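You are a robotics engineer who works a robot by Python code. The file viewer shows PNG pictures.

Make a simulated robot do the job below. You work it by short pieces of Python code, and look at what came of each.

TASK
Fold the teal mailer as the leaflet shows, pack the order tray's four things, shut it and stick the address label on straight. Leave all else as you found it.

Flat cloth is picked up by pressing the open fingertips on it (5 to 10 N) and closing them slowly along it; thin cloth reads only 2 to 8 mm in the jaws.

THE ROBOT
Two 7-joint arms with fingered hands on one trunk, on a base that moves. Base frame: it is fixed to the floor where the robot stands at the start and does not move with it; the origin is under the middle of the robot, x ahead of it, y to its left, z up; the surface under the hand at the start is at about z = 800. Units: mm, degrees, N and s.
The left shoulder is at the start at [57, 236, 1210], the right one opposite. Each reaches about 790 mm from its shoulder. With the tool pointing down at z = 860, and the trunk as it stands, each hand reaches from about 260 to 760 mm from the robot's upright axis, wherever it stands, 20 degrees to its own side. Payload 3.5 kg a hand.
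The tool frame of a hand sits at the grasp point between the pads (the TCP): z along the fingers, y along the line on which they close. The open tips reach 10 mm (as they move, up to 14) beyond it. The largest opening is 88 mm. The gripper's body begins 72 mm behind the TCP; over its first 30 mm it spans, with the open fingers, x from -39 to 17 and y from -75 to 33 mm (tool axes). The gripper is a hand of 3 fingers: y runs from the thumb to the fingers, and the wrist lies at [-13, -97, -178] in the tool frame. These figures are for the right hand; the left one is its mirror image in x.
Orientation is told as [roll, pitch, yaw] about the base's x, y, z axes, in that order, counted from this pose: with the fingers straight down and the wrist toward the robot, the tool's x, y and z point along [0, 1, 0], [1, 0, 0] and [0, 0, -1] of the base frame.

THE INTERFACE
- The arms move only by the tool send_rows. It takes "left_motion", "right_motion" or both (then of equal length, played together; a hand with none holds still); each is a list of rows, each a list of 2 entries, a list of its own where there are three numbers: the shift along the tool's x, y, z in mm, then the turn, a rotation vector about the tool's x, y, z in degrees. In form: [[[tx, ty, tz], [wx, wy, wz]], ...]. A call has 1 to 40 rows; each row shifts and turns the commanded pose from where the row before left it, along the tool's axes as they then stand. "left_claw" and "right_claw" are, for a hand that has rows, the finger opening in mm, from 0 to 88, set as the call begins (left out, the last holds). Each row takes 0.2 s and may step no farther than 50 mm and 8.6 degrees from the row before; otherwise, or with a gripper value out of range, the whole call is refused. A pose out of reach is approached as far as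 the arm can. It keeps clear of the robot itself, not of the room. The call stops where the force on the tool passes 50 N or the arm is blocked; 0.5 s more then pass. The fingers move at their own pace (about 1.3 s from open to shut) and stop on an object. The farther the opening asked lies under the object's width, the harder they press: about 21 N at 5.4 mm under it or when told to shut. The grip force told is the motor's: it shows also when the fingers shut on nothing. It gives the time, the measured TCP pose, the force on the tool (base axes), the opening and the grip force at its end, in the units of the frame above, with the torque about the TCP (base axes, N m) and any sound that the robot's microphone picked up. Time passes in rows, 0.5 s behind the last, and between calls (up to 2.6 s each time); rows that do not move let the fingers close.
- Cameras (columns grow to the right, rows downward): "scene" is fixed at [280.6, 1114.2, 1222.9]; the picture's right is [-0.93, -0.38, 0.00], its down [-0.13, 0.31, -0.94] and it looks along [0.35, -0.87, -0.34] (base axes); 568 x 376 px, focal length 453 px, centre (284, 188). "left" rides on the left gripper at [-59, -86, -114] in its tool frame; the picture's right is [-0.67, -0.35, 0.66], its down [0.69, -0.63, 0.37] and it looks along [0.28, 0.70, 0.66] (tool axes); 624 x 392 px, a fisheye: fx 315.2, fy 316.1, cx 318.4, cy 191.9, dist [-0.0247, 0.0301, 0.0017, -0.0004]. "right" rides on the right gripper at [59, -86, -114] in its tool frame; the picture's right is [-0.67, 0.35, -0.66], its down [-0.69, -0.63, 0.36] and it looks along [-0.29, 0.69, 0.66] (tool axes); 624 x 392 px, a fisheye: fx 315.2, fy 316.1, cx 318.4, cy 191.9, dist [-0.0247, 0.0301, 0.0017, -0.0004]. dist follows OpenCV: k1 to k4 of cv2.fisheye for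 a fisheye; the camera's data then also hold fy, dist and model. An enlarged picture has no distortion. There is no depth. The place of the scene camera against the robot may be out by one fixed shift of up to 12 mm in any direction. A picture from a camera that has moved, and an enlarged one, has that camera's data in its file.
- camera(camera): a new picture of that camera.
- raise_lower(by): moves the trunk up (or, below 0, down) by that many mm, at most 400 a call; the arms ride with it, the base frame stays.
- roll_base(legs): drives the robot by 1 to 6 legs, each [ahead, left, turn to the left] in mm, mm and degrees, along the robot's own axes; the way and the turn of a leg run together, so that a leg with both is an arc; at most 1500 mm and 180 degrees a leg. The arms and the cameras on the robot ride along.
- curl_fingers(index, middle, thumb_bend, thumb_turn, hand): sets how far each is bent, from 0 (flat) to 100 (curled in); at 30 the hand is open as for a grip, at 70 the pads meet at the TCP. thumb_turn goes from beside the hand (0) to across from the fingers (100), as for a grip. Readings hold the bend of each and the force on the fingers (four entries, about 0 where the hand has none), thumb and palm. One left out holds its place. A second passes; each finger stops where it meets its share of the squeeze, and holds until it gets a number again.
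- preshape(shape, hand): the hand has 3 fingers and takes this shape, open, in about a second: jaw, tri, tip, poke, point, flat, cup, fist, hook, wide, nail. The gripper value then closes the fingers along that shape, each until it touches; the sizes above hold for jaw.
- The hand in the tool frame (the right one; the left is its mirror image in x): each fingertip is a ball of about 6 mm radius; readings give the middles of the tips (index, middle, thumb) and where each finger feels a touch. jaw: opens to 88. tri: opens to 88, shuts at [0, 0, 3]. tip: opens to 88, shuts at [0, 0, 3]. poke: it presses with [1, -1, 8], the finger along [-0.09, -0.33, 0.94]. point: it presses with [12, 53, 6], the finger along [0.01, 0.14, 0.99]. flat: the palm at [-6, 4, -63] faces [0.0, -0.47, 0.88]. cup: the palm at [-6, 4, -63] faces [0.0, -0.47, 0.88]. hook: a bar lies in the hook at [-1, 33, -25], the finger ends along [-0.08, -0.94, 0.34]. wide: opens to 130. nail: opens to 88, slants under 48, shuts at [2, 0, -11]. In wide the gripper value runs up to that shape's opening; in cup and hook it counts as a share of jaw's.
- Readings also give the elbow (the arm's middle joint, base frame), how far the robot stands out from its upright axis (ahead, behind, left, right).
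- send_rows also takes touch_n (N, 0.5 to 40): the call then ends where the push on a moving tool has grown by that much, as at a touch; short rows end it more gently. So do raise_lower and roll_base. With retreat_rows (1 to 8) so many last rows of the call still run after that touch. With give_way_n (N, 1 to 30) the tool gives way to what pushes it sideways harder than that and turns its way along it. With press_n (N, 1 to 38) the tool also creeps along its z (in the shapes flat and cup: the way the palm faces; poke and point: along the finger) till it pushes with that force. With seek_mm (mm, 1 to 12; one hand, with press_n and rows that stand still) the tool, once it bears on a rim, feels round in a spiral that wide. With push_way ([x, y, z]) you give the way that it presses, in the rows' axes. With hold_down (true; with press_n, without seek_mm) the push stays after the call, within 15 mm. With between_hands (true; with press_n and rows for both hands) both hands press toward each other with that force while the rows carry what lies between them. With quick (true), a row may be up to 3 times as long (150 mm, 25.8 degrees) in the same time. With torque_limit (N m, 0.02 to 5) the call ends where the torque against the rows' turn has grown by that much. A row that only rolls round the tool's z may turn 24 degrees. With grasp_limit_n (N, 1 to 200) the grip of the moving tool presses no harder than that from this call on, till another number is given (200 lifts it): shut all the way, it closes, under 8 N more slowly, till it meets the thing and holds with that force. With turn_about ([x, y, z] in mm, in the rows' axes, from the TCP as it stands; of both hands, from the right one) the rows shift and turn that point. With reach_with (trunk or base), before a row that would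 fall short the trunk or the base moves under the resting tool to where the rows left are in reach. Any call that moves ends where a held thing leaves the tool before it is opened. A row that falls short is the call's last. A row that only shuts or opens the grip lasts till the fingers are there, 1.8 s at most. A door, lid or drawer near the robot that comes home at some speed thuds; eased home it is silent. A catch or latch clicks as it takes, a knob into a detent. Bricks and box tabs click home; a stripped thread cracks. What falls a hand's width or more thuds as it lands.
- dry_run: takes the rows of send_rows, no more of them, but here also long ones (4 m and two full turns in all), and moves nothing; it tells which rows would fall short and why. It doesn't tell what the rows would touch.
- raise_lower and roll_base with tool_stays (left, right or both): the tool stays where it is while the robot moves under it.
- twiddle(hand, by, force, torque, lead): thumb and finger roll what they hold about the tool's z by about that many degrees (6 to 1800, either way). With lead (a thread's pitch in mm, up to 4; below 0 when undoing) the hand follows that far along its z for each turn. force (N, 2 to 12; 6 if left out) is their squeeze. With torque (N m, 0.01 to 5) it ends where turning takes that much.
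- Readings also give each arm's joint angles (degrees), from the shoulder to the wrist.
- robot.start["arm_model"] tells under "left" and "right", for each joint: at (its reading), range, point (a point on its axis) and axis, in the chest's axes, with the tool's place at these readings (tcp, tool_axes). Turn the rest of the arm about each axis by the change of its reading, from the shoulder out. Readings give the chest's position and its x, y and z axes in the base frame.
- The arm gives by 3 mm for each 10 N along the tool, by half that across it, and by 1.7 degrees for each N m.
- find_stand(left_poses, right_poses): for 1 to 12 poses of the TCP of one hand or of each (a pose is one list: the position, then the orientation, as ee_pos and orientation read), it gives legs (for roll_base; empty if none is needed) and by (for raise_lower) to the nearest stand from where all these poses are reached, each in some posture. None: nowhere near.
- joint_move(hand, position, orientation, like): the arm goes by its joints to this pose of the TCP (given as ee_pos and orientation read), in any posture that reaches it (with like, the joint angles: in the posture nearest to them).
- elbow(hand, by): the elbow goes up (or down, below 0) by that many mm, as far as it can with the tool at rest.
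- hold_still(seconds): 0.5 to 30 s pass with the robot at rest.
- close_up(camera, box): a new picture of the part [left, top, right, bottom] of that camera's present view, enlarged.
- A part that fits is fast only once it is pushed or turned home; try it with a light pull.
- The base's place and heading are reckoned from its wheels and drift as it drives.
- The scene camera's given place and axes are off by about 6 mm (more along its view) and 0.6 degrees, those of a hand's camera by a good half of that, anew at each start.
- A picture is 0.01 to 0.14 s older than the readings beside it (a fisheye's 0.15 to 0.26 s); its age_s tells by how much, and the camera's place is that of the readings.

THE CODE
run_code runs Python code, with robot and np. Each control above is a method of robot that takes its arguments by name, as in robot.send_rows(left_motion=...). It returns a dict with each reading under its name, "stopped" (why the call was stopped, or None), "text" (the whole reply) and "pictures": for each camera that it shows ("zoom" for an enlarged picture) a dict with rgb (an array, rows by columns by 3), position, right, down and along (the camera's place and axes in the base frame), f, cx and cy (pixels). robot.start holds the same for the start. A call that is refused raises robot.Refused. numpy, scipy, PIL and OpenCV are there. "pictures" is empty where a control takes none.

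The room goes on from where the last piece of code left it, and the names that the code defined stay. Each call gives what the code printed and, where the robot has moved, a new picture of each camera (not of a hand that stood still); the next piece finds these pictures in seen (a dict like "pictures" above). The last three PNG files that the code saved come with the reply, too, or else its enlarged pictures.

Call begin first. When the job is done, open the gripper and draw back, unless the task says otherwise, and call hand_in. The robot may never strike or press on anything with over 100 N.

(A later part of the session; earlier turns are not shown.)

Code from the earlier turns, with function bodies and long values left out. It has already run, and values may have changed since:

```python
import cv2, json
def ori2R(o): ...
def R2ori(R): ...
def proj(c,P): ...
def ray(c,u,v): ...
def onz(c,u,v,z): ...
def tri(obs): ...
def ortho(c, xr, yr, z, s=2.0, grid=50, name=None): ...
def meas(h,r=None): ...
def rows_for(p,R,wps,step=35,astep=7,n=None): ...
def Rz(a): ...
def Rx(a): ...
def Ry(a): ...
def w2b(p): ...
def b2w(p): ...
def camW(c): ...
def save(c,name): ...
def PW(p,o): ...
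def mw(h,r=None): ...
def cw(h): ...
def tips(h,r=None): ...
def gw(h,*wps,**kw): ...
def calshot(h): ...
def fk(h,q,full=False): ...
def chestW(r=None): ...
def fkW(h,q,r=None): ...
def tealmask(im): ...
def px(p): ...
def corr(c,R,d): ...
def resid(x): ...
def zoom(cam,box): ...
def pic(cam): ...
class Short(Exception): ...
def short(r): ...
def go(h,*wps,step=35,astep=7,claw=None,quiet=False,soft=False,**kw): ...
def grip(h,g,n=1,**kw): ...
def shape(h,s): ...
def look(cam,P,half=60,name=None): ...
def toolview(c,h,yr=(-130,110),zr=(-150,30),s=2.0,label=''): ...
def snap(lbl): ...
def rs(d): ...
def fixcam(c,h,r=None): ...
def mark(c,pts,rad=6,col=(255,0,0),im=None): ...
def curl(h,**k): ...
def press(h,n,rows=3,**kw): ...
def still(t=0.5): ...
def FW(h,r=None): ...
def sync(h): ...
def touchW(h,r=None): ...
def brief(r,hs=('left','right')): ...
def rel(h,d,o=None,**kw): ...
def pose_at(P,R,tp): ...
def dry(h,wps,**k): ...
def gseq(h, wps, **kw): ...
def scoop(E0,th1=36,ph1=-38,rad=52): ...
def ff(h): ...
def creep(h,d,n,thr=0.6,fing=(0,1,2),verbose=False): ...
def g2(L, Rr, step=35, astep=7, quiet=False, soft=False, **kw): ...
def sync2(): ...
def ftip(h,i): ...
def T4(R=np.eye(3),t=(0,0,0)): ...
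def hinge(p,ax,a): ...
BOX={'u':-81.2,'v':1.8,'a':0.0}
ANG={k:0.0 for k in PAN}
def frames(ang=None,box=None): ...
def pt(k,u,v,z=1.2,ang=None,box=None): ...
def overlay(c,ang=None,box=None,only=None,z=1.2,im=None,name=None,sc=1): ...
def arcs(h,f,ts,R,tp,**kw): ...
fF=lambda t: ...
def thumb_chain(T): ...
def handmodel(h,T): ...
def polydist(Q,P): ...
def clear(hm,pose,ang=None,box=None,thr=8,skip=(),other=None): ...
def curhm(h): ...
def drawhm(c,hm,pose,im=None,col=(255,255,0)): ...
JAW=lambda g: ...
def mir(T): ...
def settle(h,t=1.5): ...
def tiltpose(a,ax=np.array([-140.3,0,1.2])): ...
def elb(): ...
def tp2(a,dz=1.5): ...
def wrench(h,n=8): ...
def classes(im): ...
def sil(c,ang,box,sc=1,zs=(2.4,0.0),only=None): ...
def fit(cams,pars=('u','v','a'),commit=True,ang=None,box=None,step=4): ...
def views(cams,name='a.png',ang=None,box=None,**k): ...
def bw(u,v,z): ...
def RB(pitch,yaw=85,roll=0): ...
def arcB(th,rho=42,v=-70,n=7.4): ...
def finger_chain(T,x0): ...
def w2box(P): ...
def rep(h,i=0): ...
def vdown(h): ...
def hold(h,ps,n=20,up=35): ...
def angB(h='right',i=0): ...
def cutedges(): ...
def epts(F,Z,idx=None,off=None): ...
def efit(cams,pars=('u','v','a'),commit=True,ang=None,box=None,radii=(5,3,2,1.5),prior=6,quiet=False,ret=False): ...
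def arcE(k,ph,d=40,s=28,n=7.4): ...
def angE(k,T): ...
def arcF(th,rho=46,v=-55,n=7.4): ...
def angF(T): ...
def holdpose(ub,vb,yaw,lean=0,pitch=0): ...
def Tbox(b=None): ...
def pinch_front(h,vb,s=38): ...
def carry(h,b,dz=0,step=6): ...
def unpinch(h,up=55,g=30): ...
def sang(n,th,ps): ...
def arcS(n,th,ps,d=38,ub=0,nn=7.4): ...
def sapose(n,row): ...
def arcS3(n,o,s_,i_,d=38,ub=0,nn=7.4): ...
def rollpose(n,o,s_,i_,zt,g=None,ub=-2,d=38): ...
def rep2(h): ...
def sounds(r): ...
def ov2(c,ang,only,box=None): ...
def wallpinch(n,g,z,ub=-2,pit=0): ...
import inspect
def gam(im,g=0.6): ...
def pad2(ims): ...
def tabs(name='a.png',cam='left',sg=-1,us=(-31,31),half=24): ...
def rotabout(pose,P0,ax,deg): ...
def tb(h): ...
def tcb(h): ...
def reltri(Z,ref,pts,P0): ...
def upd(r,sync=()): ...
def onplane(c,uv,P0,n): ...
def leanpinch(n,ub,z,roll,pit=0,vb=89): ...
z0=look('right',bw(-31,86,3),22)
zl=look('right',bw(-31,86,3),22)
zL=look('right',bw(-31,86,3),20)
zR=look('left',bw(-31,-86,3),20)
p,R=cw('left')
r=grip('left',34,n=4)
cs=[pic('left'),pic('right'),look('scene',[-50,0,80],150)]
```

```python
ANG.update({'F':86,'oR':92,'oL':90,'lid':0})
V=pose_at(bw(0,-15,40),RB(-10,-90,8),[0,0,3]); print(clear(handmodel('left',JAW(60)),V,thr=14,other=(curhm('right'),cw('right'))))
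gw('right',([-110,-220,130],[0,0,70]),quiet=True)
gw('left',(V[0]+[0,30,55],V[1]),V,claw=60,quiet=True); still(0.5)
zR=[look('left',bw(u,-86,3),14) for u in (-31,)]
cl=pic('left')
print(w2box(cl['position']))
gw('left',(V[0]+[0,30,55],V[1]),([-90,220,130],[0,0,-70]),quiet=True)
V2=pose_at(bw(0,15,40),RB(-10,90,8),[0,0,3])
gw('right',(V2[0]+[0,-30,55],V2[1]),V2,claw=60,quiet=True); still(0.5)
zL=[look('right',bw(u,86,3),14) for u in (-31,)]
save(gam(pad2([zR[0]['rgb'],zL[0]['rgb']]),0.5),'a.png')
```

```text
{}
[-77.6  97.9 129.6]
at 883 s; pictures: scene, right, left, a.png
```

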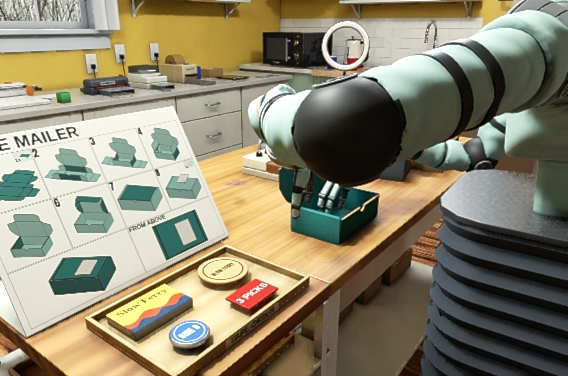

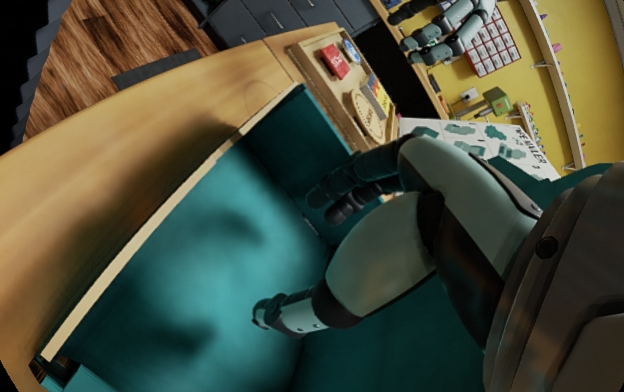

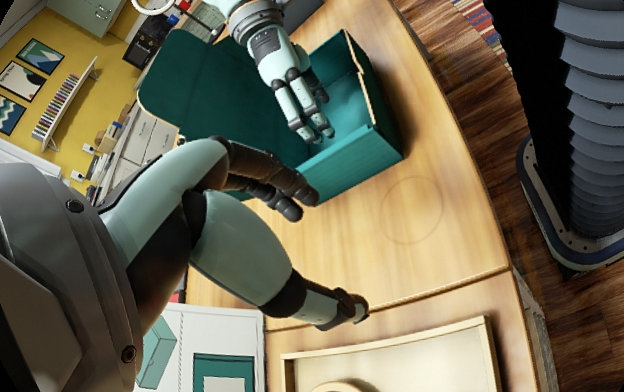

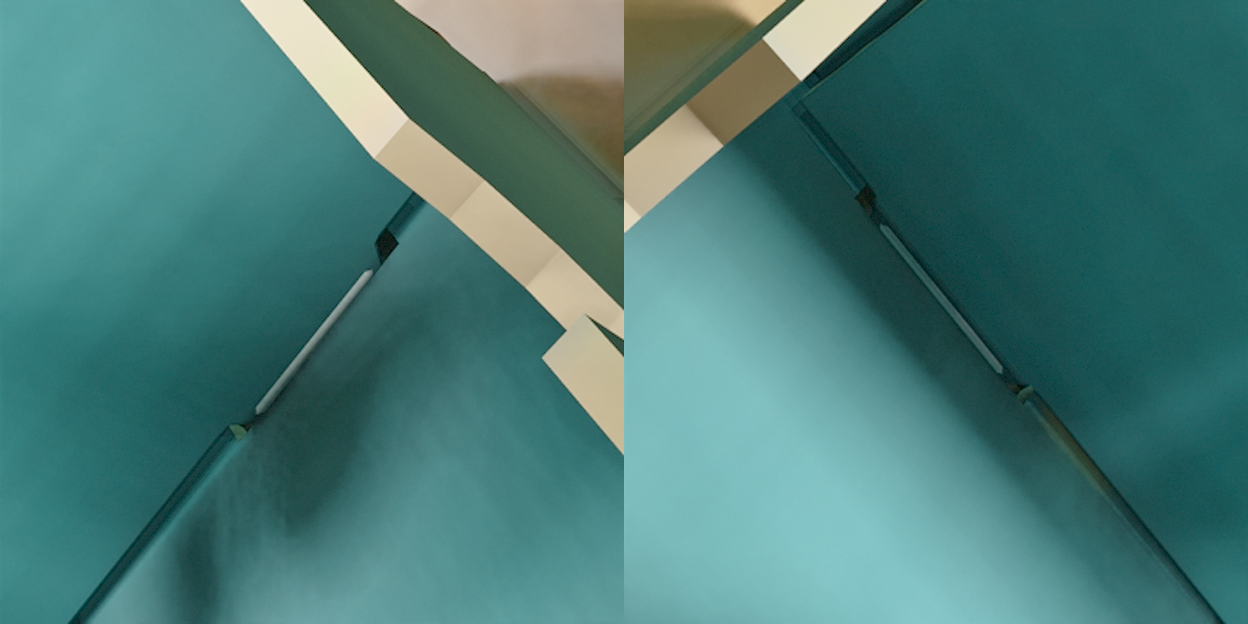

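```python
gw('right',(V2[0]+[0,-30,55],V2[1]),leanpinch('R',5,90,10),quiet=True,claw=26)
V=pose_at(bw(5,35,60),RB(0,-90,5),[0,0,3]); print(clear(handmodel('left',JAW(60)),V,thr=14,other=(handmodel('right',JAW(20)),leanpinch('R',30,18,46))))
gw('left',(V[0]+[0,30,45],V[1]),V,quiet=True)
cs=[pic('left'),pic('right')]; efit(cs,('u','v','a','B'),prior=3,radii=(3,2,1.5))
gw('right',leanpinch('R',24,55,36),leanpinch('R',30,28,46),step=12,astep=5,quiet=True)
z0=look('left',bw(-31,-86,3),14)
for z_ in (23,20.5,19,17.5):
    r=gw('right',leanpinch('R',30,z_,46),quiet=True,soft=True)
    print(z_,tb('right')[0],r['right_finger forces'],FW('right'))
    if FW('right')[2]>2.0: break
for i in range(14):
    r=rel('right',[0,0,-1.5],quiet=True,soft=True)
    print(i,tb('right')[0],r['right_finger forces'],FW('right'))
    if FW('right')[2]>31: break
z1=look('left',bw(-31,-86,3),14)
save(gam(pad2([z0['rgb'],z1['rgb']]),0.5),'a.png')
```

```text
{'thumbtip-sL': 8.6, 'thumbtip-iL': 7.8}
efit {'u': '-49.9~0.1', 'v': '7.3~0.2', 'a': '-0.9~0.1', 'B': '87.6~0.1'} n 159 med 0.72
23 [ 25.8 -69.7  20.1] [0.0, 0.1, 0.0, 0.0, 0.0, 0.0] [0.5 0.2 0.5]
20.5 [ 26.6 -70.2  17.2] [0.1, 0.0, 0.0, 0.0, 0.0, 0.0] [-0.4  0.9 -0.1]
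19 [ 26.2 -69.1  15.7] [0.0, 0.0, 0.1, 0.1, 0.1, 0.1] [-0.5 -0.9 -0.1]
17.5 [ 25.5 -68.6  12.8] [0.0, 0.0, 0.0, 0.1, 0.0, 2.7] [-0.3 -0.5  3.2]
0 [ 24.8 -69.1  13.2] [0.0, 0.0, 0.0, 0.0, 0.0, 3.0] [ 0.1 -0.6  3.5]
1 [ 26.1 -68.2  11.1] [0.0, 0.0, 0.0, 0.0, 0.1, 5.5] [-1.1  0.6  5.9]
  !! heard : click, click
2 [ 25.1 -67.2  11. ] [0.0, 0.0, 0.0, 0.0, 0.1, 7.9] [-1.6  1.4  9.2]
3 [ 25.7 -67.7  10.5] [0.0, 0.0, 0.0, 0.0, 0.1, 11.3] [ 0.1  1.3 12.2]
4 [ 25.2 -67.6  10.1] [0.0, 0.0, 0.0, 0.1, 0.0, 12.0] [ 1.4  1.4 11.8]
5 [ 25.5 -67.6  10. ] [0.8, 0.0, 0.1, 0.1, 0.0, 13.2] [-0.3 -0.3 14.9]
6 [ 25.5 -67.5   9.9] [2.5, 0.0, 0.0, 0.1, 0.0, 15.5] [-1.5  0.4 19.7]
7 [ 25.2 -67.6   9.7] [3.5, 0.1, 0.1, 0.0, 0.0, 17.4] [ 0.6  2.1 21.8]
8 [ 24.  -68.8  10.5] [9.0, 0.0, 0.1, 0.1, 0.0, 17.5] [ 0.8  1.9 27.6]
9 [ 23.8 -68.5  10.7] [12.8, 0.0, 0.0, 0.0, 0.1, 16.9] [ 2.4  1.2 31. ]
10 [ 23.7 -68.8   9.7] [15.0, 0.0, 0.1, 0.1, 0.1, 18.8] [ 2.   1.5 34.5]
at 896 s; pictures: scene, right, left, a.png
```

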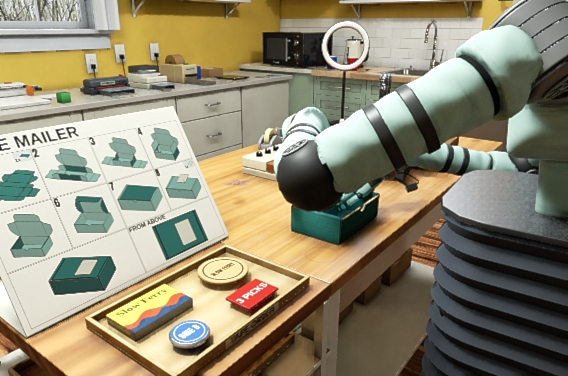

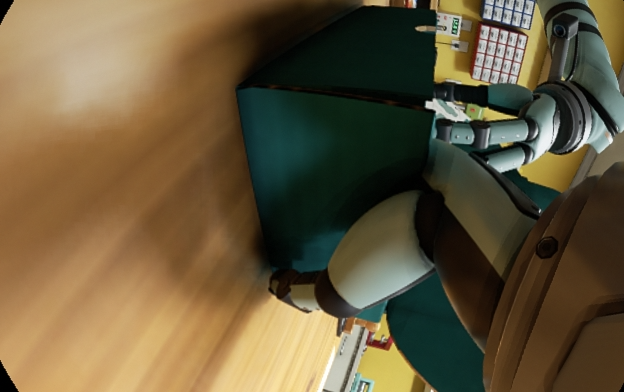

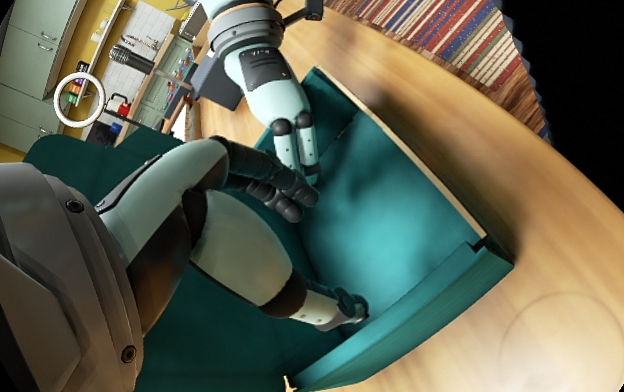

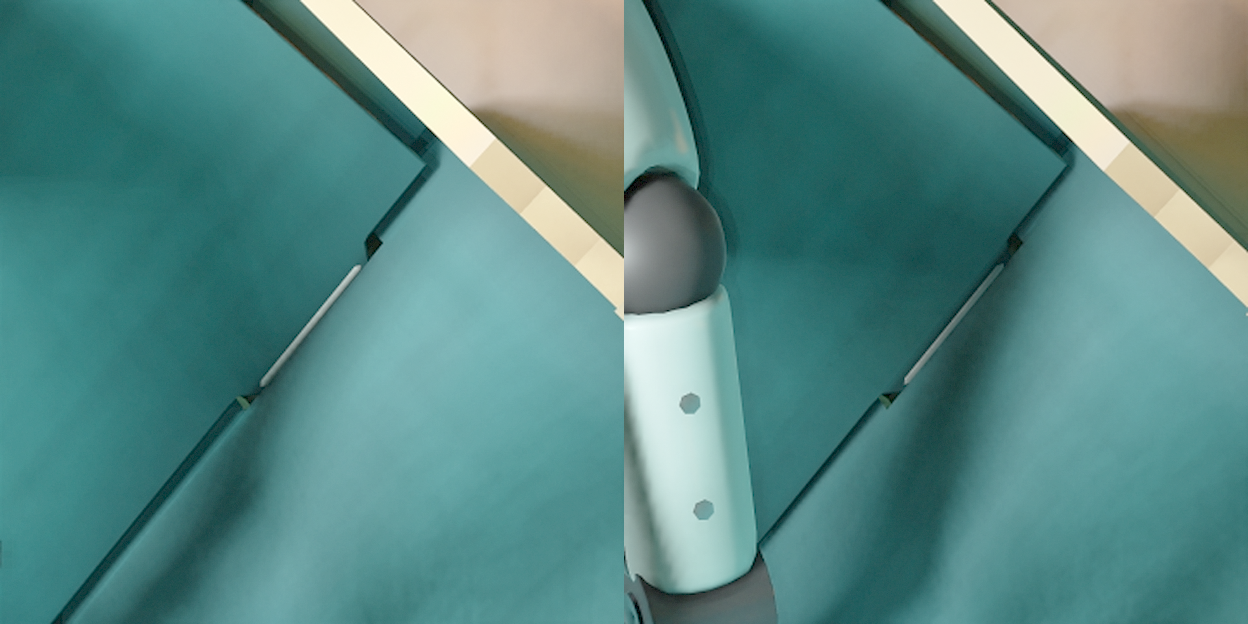

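```python
for k in range(2):
    r=still(30); print(r['right_finger forces'],FW('right'))
r=rel('right',[0,0,22],quiet=True,soft=True,step=3); sync('right'); still(1); print(tb('right')[0],FW('right'))
z2=look('left',bw(-31,-86,3),14)
save(gam(pad2([z0['rgb'],z2['rgb']]),0.5),'a.png')
```

```text
[18.7, 0.0, 0.1, 0.0, 0.0, 16.3] [ 2.  -0.4 34.5]
[19.9, 0.0, 0.1, 0.0, 0.0, 14.6] [ 1.5  0.2 34. ]
[ 27.9 -69.3  20.4] [-0.   0.1 -0.2]
at 959 s; pictures: scene, right, a.png
```

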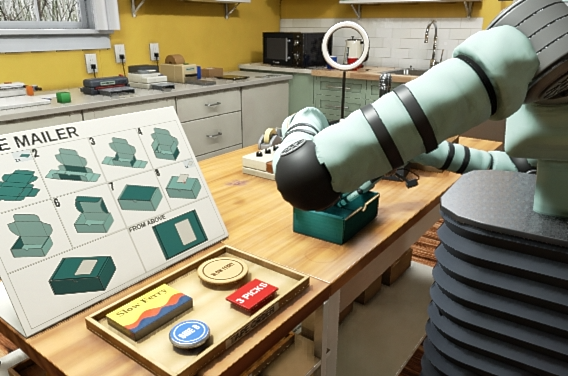

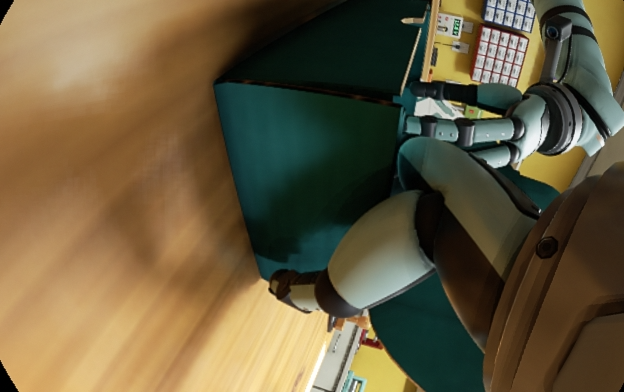

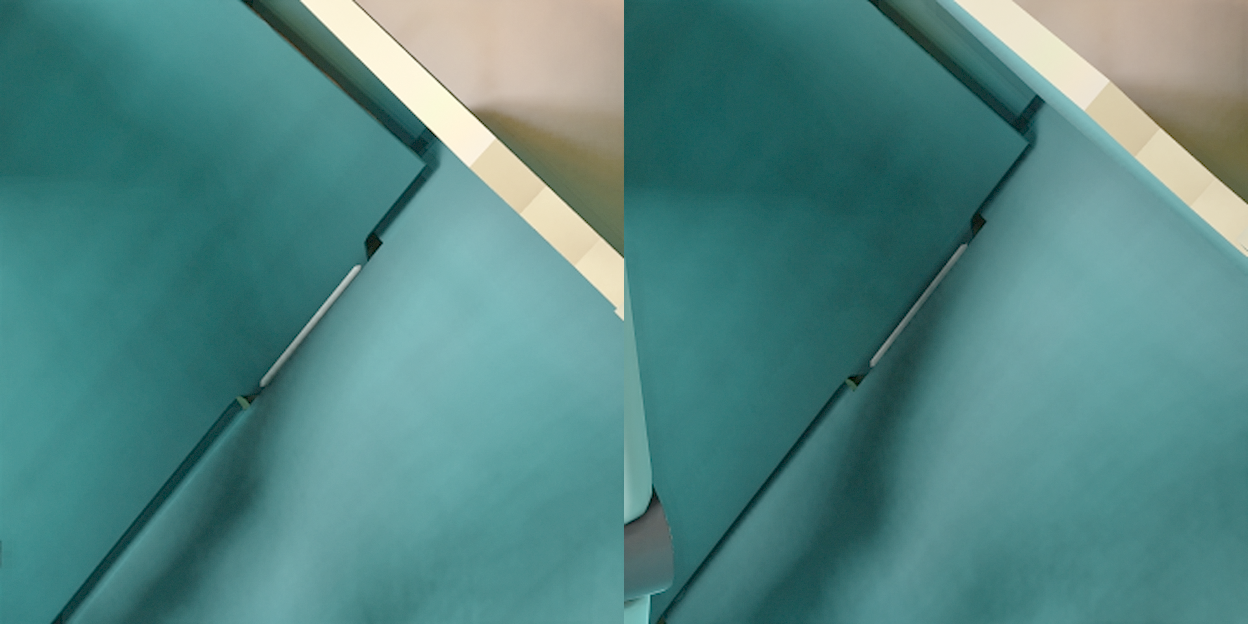

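```python
still(30); z3=look('left',bw(-31,-86,3),14)
cs=[pic('left'),pic('right')]; efit(cs,('u','v','a','B'),prior=3,radii=(3,2,1.5))
gw('right',leanpinch('R',32,28,50),step=12,astep=5,quiet=True)
for z_ in (24,22,20.5,19,17.5):
    r=gw('right',leanpinch('R',32,z_,50),quiet=True,soft=True)
    print(z_,tb('right')[0],r['right_finger forces'],FW('right'))
    if FW('right')[2]>2.0: break
for i in range(14):
    r=rel('right',[0,0,-1.5],quiet=True,soft=True)
    print(i,tb('right')[0],r['right_finger forces'],FW('right'))
    if FW('right')[2]>24: break
z4=look('left',bw(-31,-86,3),14)
save(gam(pad2([z3['rgb'],z4['rgb']]),0.5),'a.png')
```

```text
efit {'u': '-48.9~0.2', 'v': '6.7~0.3', 'a': '-0.7~0.1', 'B': '87.4~0.1'} n 86 med 0.5
24 [ 31.1 -69.9  19.4] [0.0, 0.0, 0.0, 0.0, 0.1, 0.2] [-0.1  0.1 -0.1]
22 [ 28.8 -67.8  16.9] [0.0, 0.0, 0.0, 0.0, 0.0, 3.0] [ 0.4 -0.7  3.8]
0 [ 28.5 -67.9  16.6] [0.0, 0.0, 0.0, 0.1, 0.0, 4.6] [0.7 0.6 4.7]
1 [ 28.  -68.4  14.2] [0.1, 0.0, 0.1, 0.0, 0.1, 7.2] [0.6 0.  7.2]
2 [ 28.9 -68.   13.4] [0.0, 0.0, 0.0, 0.0, 0.1, 10.1] [ 0.5  1.1 10.6]
3 [ 28.9 -68.   13.1] [0.0, 0.0, 0.0, 0.1, 0.0, 12.7] [-0.3  1.2 13.1]
4 [ 28.2 -68.7  13.3] [0.0, 0.1, 0.0, 0.1, 0.1, 15.2] [-0.7  1.4 16. ]
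5 [ 26.9 -67.8  12.4] [0.0, 0.0, 0.0, 0.0, 0.1, 17.6] [ 1.1  0.4 18.3]
6 [ 27.  -67.6  13.1] [0.1, 0.0, 0.0, 0.1, 0.1, 18.7] [-1.   2.1 19.9]
7 [ 26.8 -67.7  12.7] [0.0, 0.1, 0.0, 0.0, 0.1, 19.9] [ 0.6  2.  20.4]
8 [ 27.6 -68.   10.2] [0.1, 0.1, 0.0, 0.0, 0.0, 23.6] [-1.3  1.5 25.3]
at 995 s; pictures: scene, right, a.png
```

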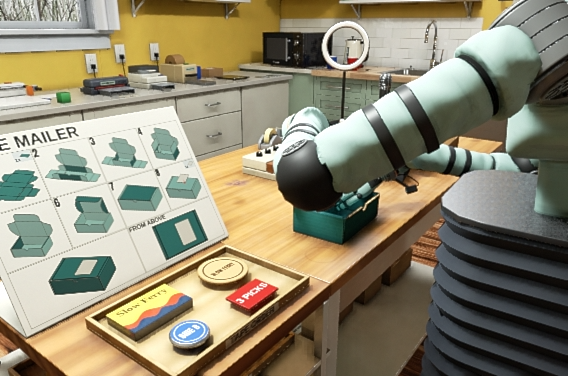

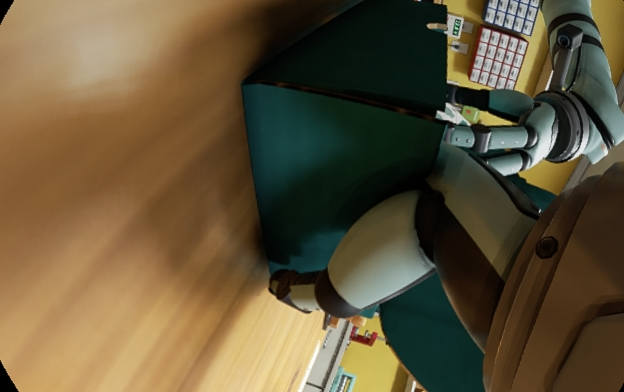

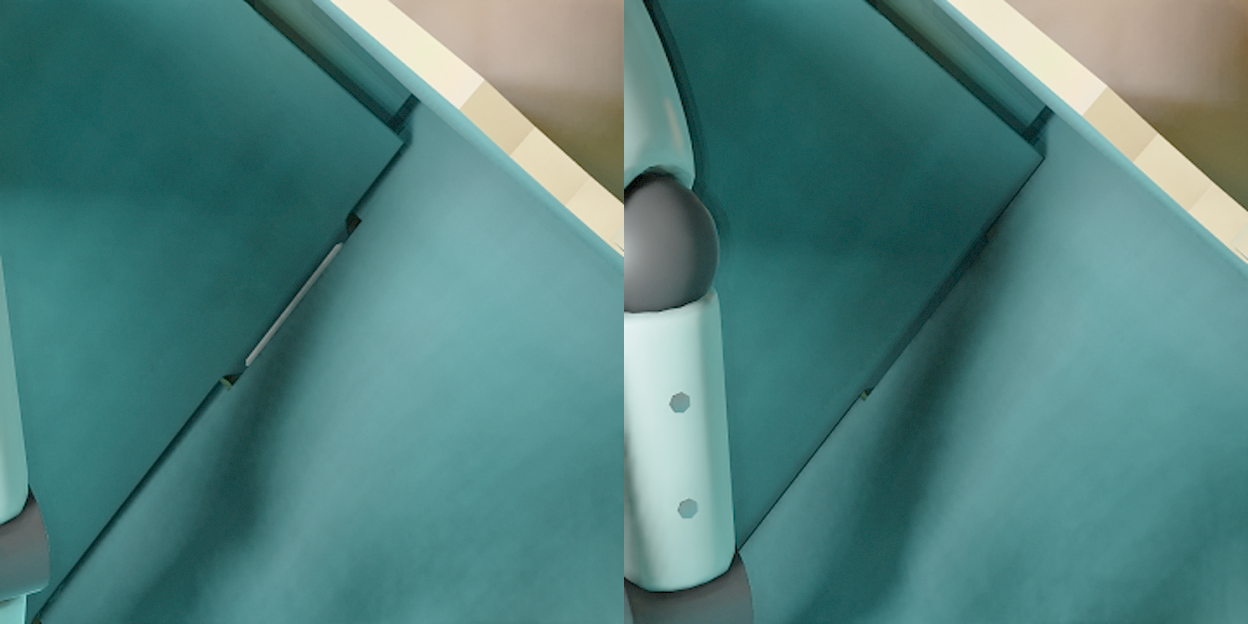

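```python
still(30); still(15)
r=rel('right',[0,0,20],quiet=True,soft=True,step=3); sync('right'); still(1); print(tb('right')[0],FW('right'))
z5=look('left',bw(-31,-86,3),14)
gw('right',leanpinch('R',24,55,38),leanpinch('R',5,90,10),step=15,astep=6,quiet=True)
sync('left'); gw('left',leanpinch('L',5,95,10),quiet=True,claw=26)
V2=pose_at(bw(5,-35,75),RB(0,90,5),[0,0,3]); gw('right',V2,quiet=True,claw=50)
cs=[pic('left'),pic('right')]; efit(cs,('u','v','a','B'),prior=3,radii=(3,2,1.5))
z6=look('right',bw(-31,86,3),14)
gw('left',leanpinch('L',24,55,36),leanpinch('L',32,30,50),step=12,astep=5,quiet=True)
for z_ in (25,23,21.5,20,18.5):
    r=gw('left',leanpinch('L',32,z_,50),quiet=True,soft=True)
    print(z_,tb('left')[0],r['left_finger forces'],FW('left'))
    if FW('left')[2]>2.0: break
for i in range(12):
    r=rel('left',[0,0,-1.5],quiet=True,soft=True)
    print(i,tb('left')[0],r['left_finger forces'],FW('left'))
    if FW('left')[2]>21: break
z7=look('right',bw(-31,86,3),14)
save(gam(z5['rgb'],0.5),'a.png'); save(gam(pad2([z6['rgb'],z7['rgb']]),0.5),'b.png')
```

```text
[ 28.9 -70.6  23.1] [-0.1  0.1 -0.1]
efit {'u': '-50.2~0.2', 'v': '6.7~0.2', 'a': '-0.8~0.1', 'B': '86.2~0.3'} n 125 med 0.87
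25 [29.9 67.6 21.3] [0.0, 0.0, 0.0, 0.0, 0.0, 0.0] [-0.6  1.4 -1.1]
23 [28.8 66.4 20.4] [0.0, 0.0, 0.1, 0.0, 0.0, 0.8] [ 0.7 -0.9 -0.6]
21.5 [30.2 67.3 17.8] [0.0, 0.0, 0.1, 0.0, 0.0, 3.0] [-0.8 -0.4  2.9]
0 [29.6 66.7 17.4] [0.1, 0.0, 0.1, 0.0, 0.0, 5.2] [ 0.9 -0.7  5.1]
1 [27.9 67.4 17.3] [0.0, 0.0, 0.0, 0.0, 0.1, 6.3] [ 1.9 -0.4  7.2]
2 [27.5 67.6 16.5] [0.0, 0.0, 0.1, 0.0, 0.1, 10.7] [ 1.5 -2.2 12. ]
3 [28.7 66.9 15.5] [0.0, 0.0, 0.0, 0.0, 0.1, 11.9] [-0.5  0.1 13.6]
4 [28.7 65.4 15.1] [0.0, 0.1, 0.0, 0.1, 0.0, 14.5] [ 0.4 -1.3 14.9]
5 [28.5 67.4 13.7] [0.0, 0.0, 0.0, 0.0, 0.1, 18.3] [-0.3 -1.6 19. ]
6 [28.8 65.6 14.1] [0.0, 0.0, 0.0, 0.1, 0.1, 18.0] [-0.5 -0.5 20.2]
7 [28.6 65.5 13.8] [0.0, 0.0, 0.0, 0.0, 0.0, 21.6] [ 0.5 -1.  23.3]
at 1056 s; pictures: scene, right, left, a.png, b.png
```

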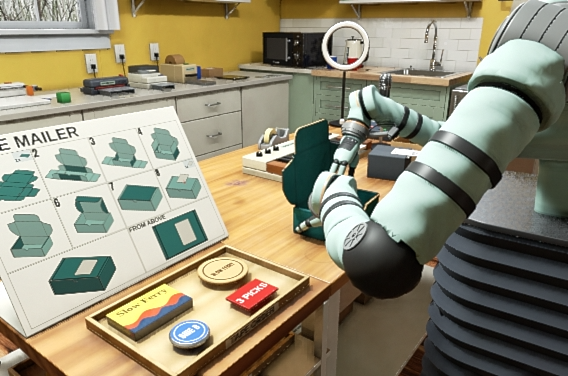

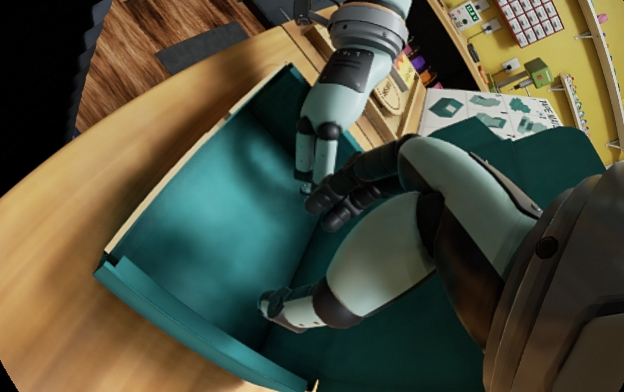

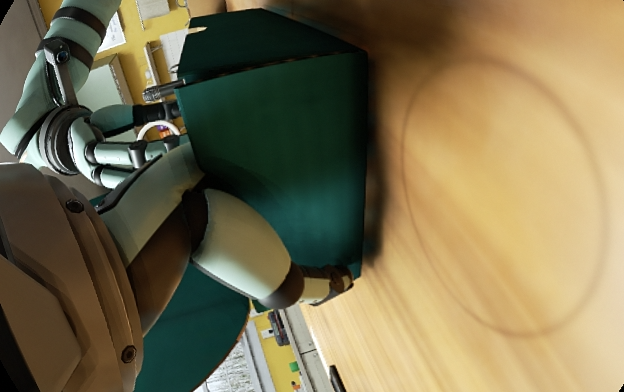

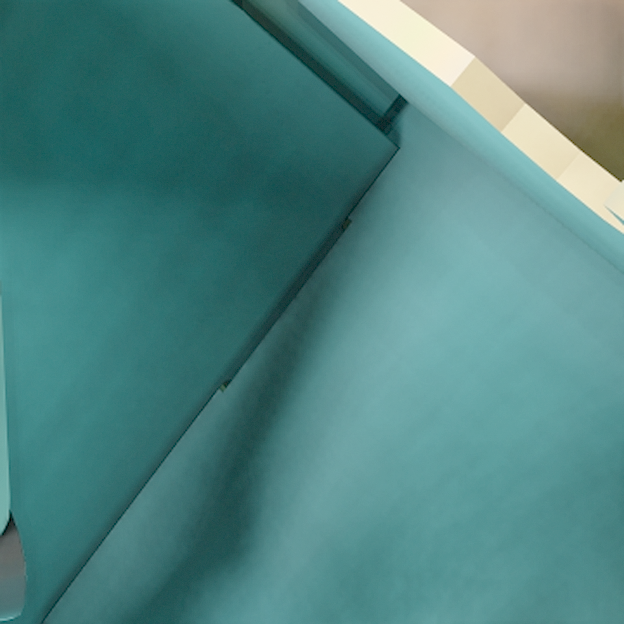

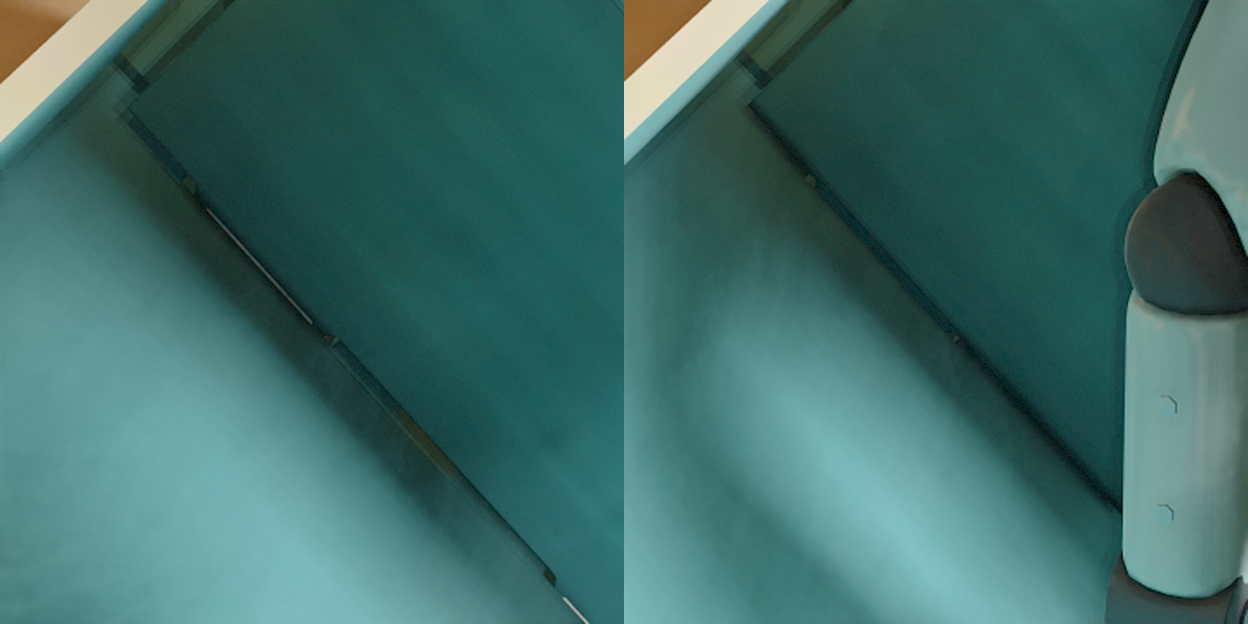

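```python
still(30)
r=rel('left',[0,0,19],quiet=True,soft=True,step=3); sync('left'); still(1); print(tb('left')[0],FW('left'))
z8=look('right',bw(-10,86,3),30); save(gam(z8['rgb'],0.5),'c.png')
gw('left',leanpinch('L',24,55,38),leanpinch('L',0,95,15),step=15,astep=6,quiet=True)
ANG.update({'sL':95,'iL':85,'sR':95,'iR':85})
gw('right',([-110,-200,130],[0,0,65]),quiet=True)
gw('left',([-90,200,140],[0,0,-60]),([-100,300,150],[0,0,0]),quiet=True,claw=88); still(0.5); elb()
T1=pic('left'); S1=zoom('scene',[70,230,320,376])
ortho(T1,(-180,110),(230,560),z=12,s=2.5,grid=20,name='a.png')
save(S1,'b.png')
```

```text
[30.3 67.2 26.3] [-0.1  0.1  0.1]
{'left': ([-374.0, 532.0, 379.0], [18.4, 87.5, -29.8, 140.4, 61.5, -74.3, 89.0]), 'right': ([-348.0, -453.0, 189.0], [13.5, 45.1, -8.5, 130.7, 99.0, -101.3, 12.0])}
at 1097 s; pictures: scene, right, left, c.png, a.png, b.png
```

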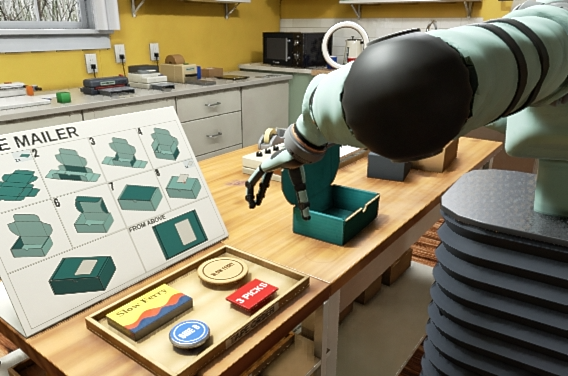

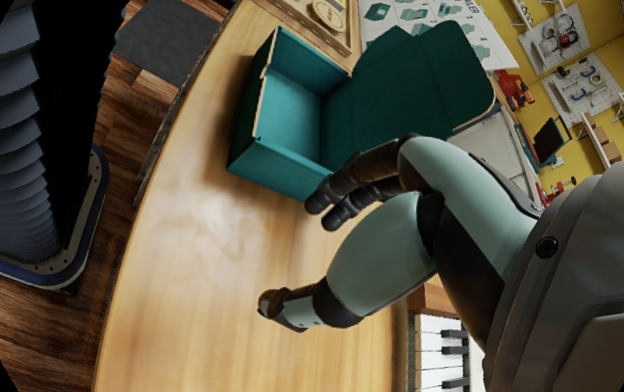

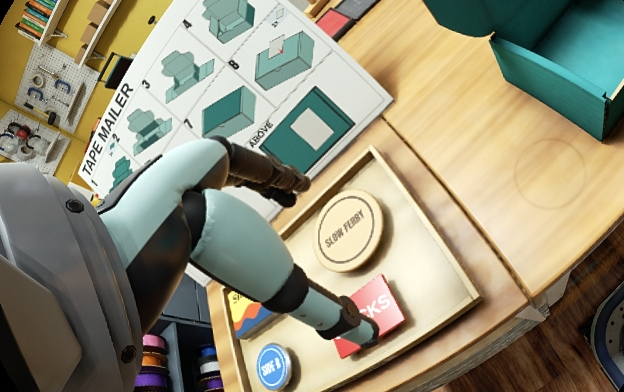

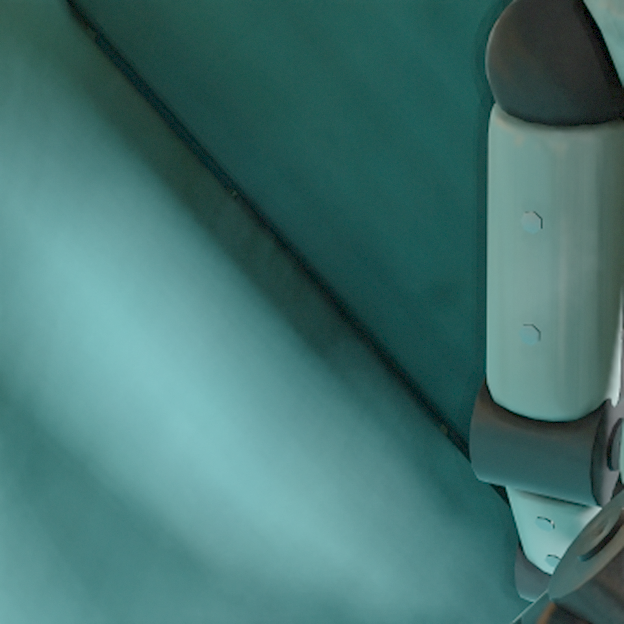

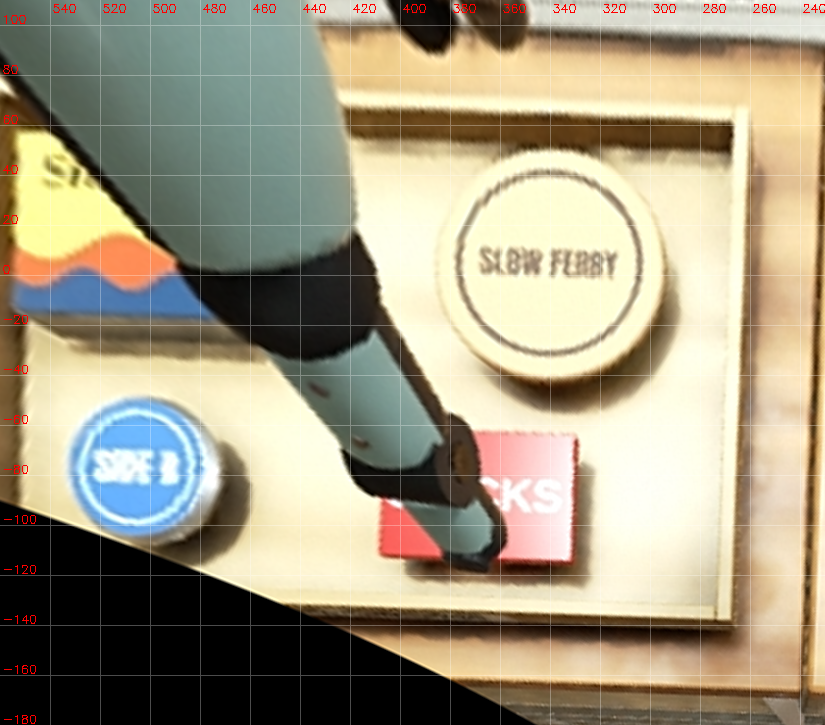

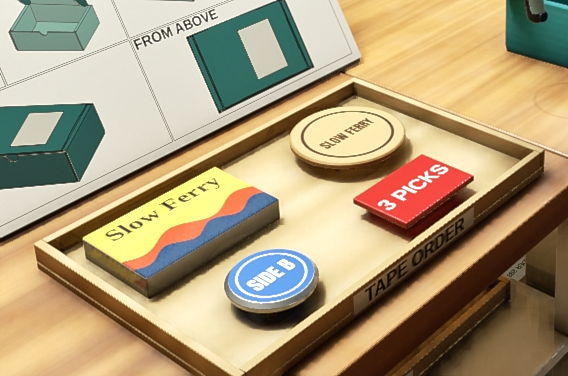

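```python
Lf=zoom('left',[250,70,370,190]); save(Lf,'c.png')
Ta=zoom('left',[290,170,430,370])
gw('left',([-20,380,170],[0,15,-10]),quiet=True); still(0.5); elb()
T2=pic('left')
gw('left',([-30,480,170],[0,15,-10]),quiet=True); still(0.5)
T3=pic('left')
o2=ortho(T2,(-170,90),(250,590),z=18,s=1.8,grid=20); o3=ortho(T3,(-170,90),(250,590),z=18,s=1.8,grid=20)
save(np.hstack([o2,o3]),'a.png'); save(np.hstack([T2['rgb'],T3['rgb']]),'b.png')
```

```text
{'left': ([-327.0, 518.0, 381.0], [37.5, 83.6, -34.7, 107.2, 100.1, -78.5, 44.7]), 'right': ([-348.0, -453.0, 189.0], [13.4, 45.1, -8.5, 130.8, 99.0, -101.3, 12.0])}
at 1101 s; pictures: scene, left, c.png, a.png, b.png
```

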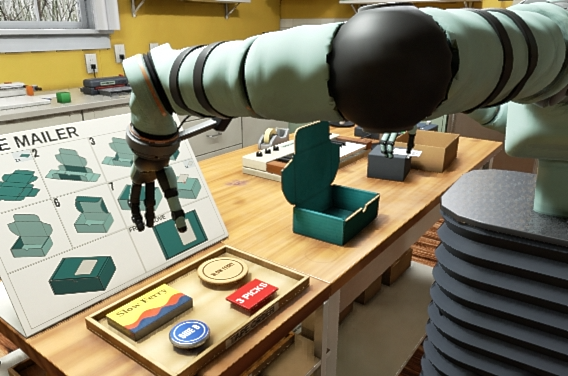

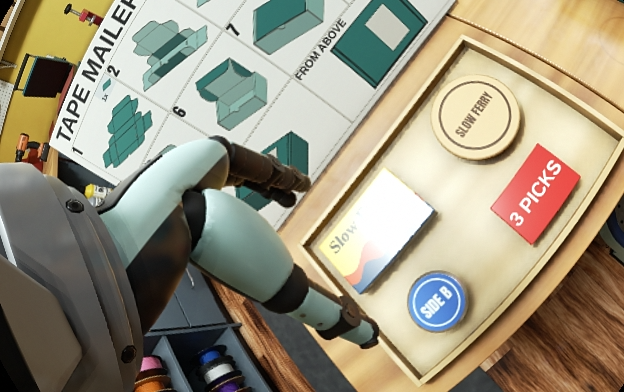

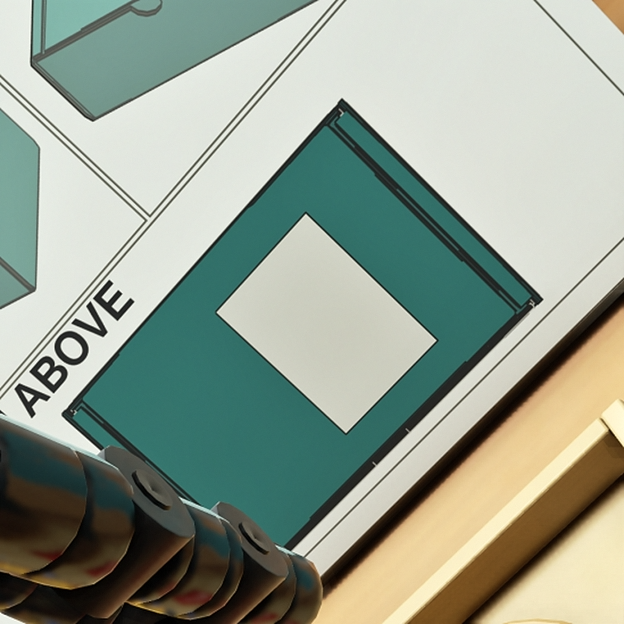

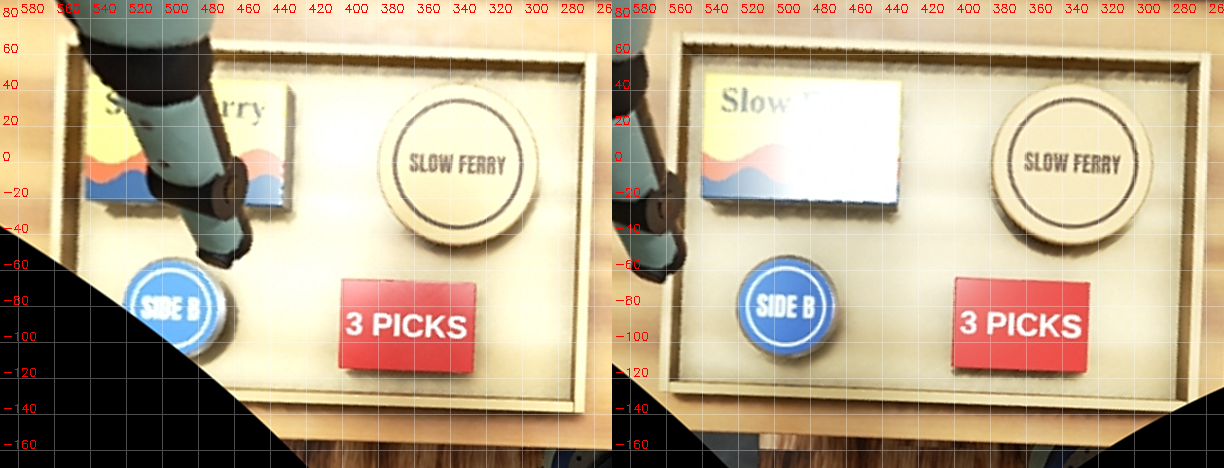

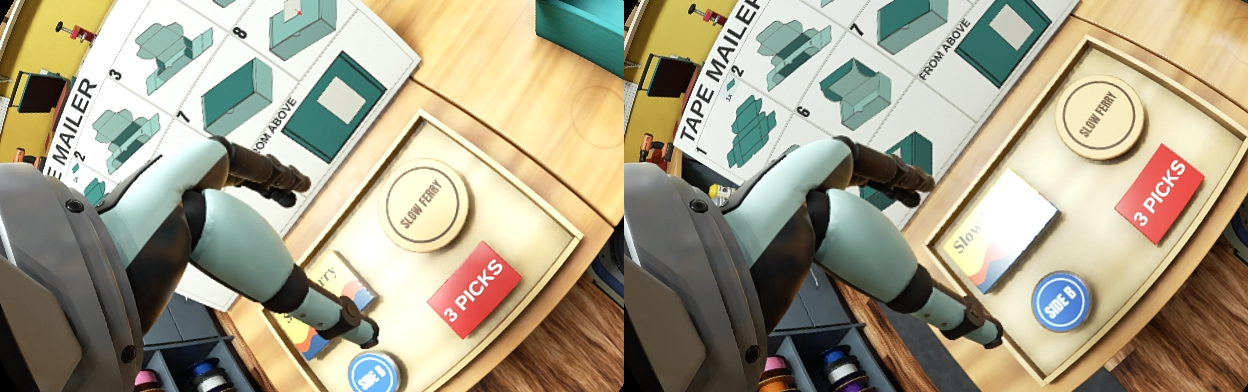

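```python
Lf2=zoom('left',[325,0,435,100]); save(Lf2,'a.png')
Tb=zoom('left',[310,60,600,350]); save(Tb,'b.png')
S2=zoom('scene',[95,245,300,376]); save(S2,'c.png')
print(Lf2['rgb'].shape,Tb['rgb'].shape,S2['rgb'].shape)
```

```text
(624, 624, 3) (624, 624, 3) (376, 568, 3)
at 1101 s; pictures: a.png, b.png, c.png
```

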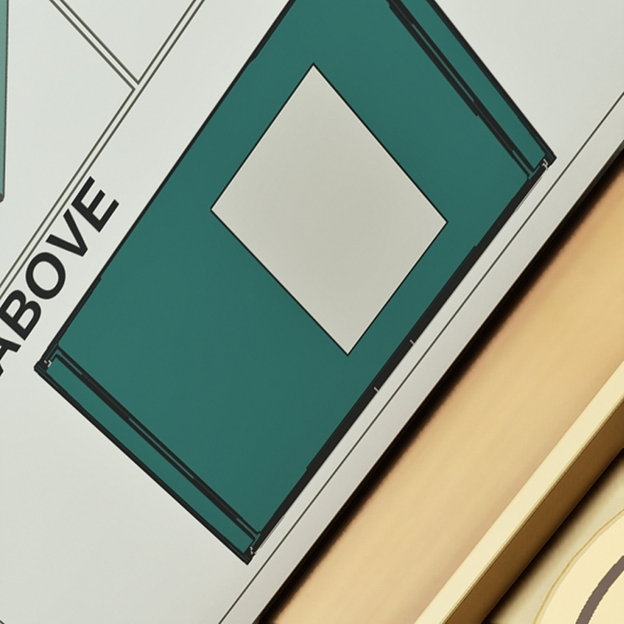

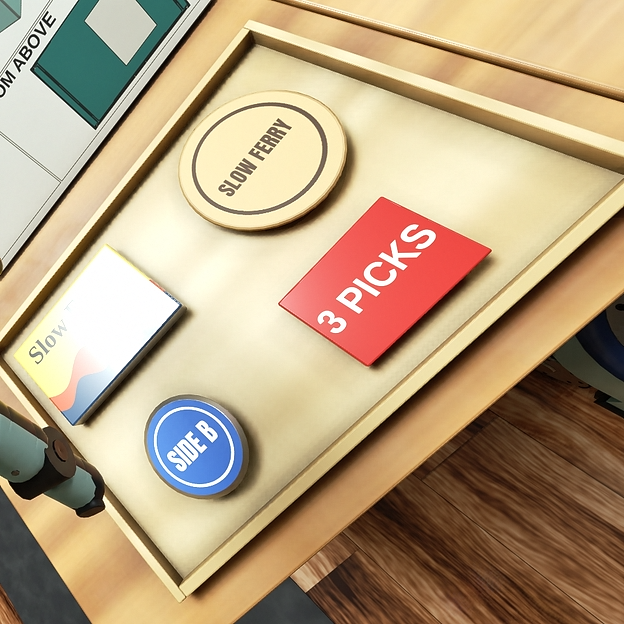

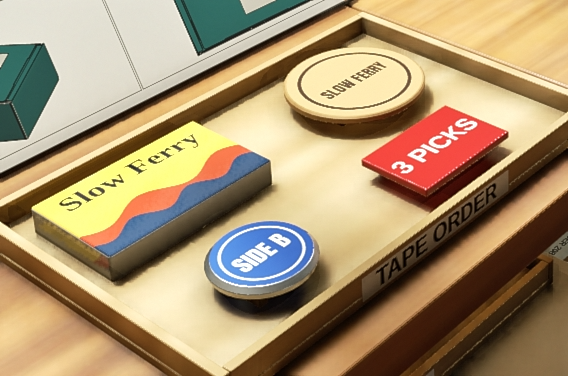

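```python
def T2v(a,b): 
    P,e=tri([(Tb,*a),(S2,*b)]); return P,e
pk=[T2v(a,b) for a,b in zip([(381,197),(492,250),(369,365),(278,304)],[(446,106),(508,133),(423,189),(362,159)])]
ca=[T2v(a,b) for a,b in zip([(107,244),(181,305),(73,425),(12,355)],[(193,121),(271,160),(109,257),(32,208)])]
for n,L in (('picks',pk),('cass',ca)):
    print(n); [print('  ',P,e) for P,e in L]
print('coaster',T2v((259,157),(355,81))); print('badge',T2v((195,447),(261,254)))
print('tray rim corners',T2v((247,21),(361,13)),T2v((181,601),(232,376)))
# leaflet
l1=np.float32([(306,212),(438,341),(346,434),(216,313)]); l2=np.float32([(314,64),(448,222),(348,355),(211,210)])
H12=cv2.getPerspectiveTransform(l1,l2); br=cv2.perspectiveTransform(np.float32([[(343,99),(543,301),(62,414)]]),H12)[0]; print(br)
Hb=cv2.getPerspectiveTransform(np.float32([br[0],(555,159),(249,564),(35,367)]),np.float32([(61,-94),(-61,-94),(-61,94),(61,94)]))
LQ=cv2.perspectiveTransform(l2[None],Hb)[0]; print(LQ,LQ.mean(0)); print(cv2.perspectiveTransform(np.float32([[(376,389),(412,342)]]),Hb))
```

```text
picks
   [-67.3 325.5  19.6] [np.float64(0.1), np.float64(0.1)]
   [-116.   327.4   19.2] [np.float64(0.7), np.float64(0.7)]
   [-112.3  401.6   20.7] [np.float64(1.6), np.float64(1.6)]
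   [-64.5 399.7  20.5] [np.float64(0.2), np.float64(0.2)]
cass
   [ 42.  429.1  22.3] [np.float64(1.0), np.float64(1.0)]
   [-24.6 431.9  22.1] [np.float64(0.2), np.float64(0.2)]
   [-19.8 539.2  21.1] [np.float64(0.8), np.float64(0.8)]
   [ 47.7 536.8  21.9] [np.float64(0.2), np.float64(0.2)]
coaster (array([ -2.1, 333.9,  19.5]), [np.float64(1.5), np.float64(1.5)])
badge (array([-80.8, 493. ,  20.8]), [np.float64(1.5), np.float64(1.5)])
tray rim corners (array([ 60.8, 259. ,  18.4]), [np.float64(0.1), np.float64(0.1)]) (array([-128.1,  560.9,   19.3]), [np.float64(1.3), np.float64(1.3)])
[[358.6 -91.8]
 [555.9 159.2]
 [ 30.8 368.9]]
[[ 41.  -49.5]
 [-40.3 -49.5]
 [-40.1  10.5]
 [ 40.6  10.6]] [  0.3 -19.5]
[[[-59.1  11.6]
  [-59.3 -10.3]]]
at 1101 s; pictures: none, as the robot has not moved
```

```python
ortho(Tb,(-150,90),(250,580),z=19.5,s=3.2,grid=20,name='a.png');
o=ortho(S2,(-150,90),(250,580),z=19.5,s=3.2,grid=20,name='b.png')
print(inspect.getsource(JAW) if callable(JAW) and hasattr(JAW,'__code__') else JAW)
```

```text
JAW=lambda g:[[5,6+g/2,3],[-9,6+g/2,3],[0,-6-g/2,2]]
at 1101 s; pictures: a.png, b.png
```

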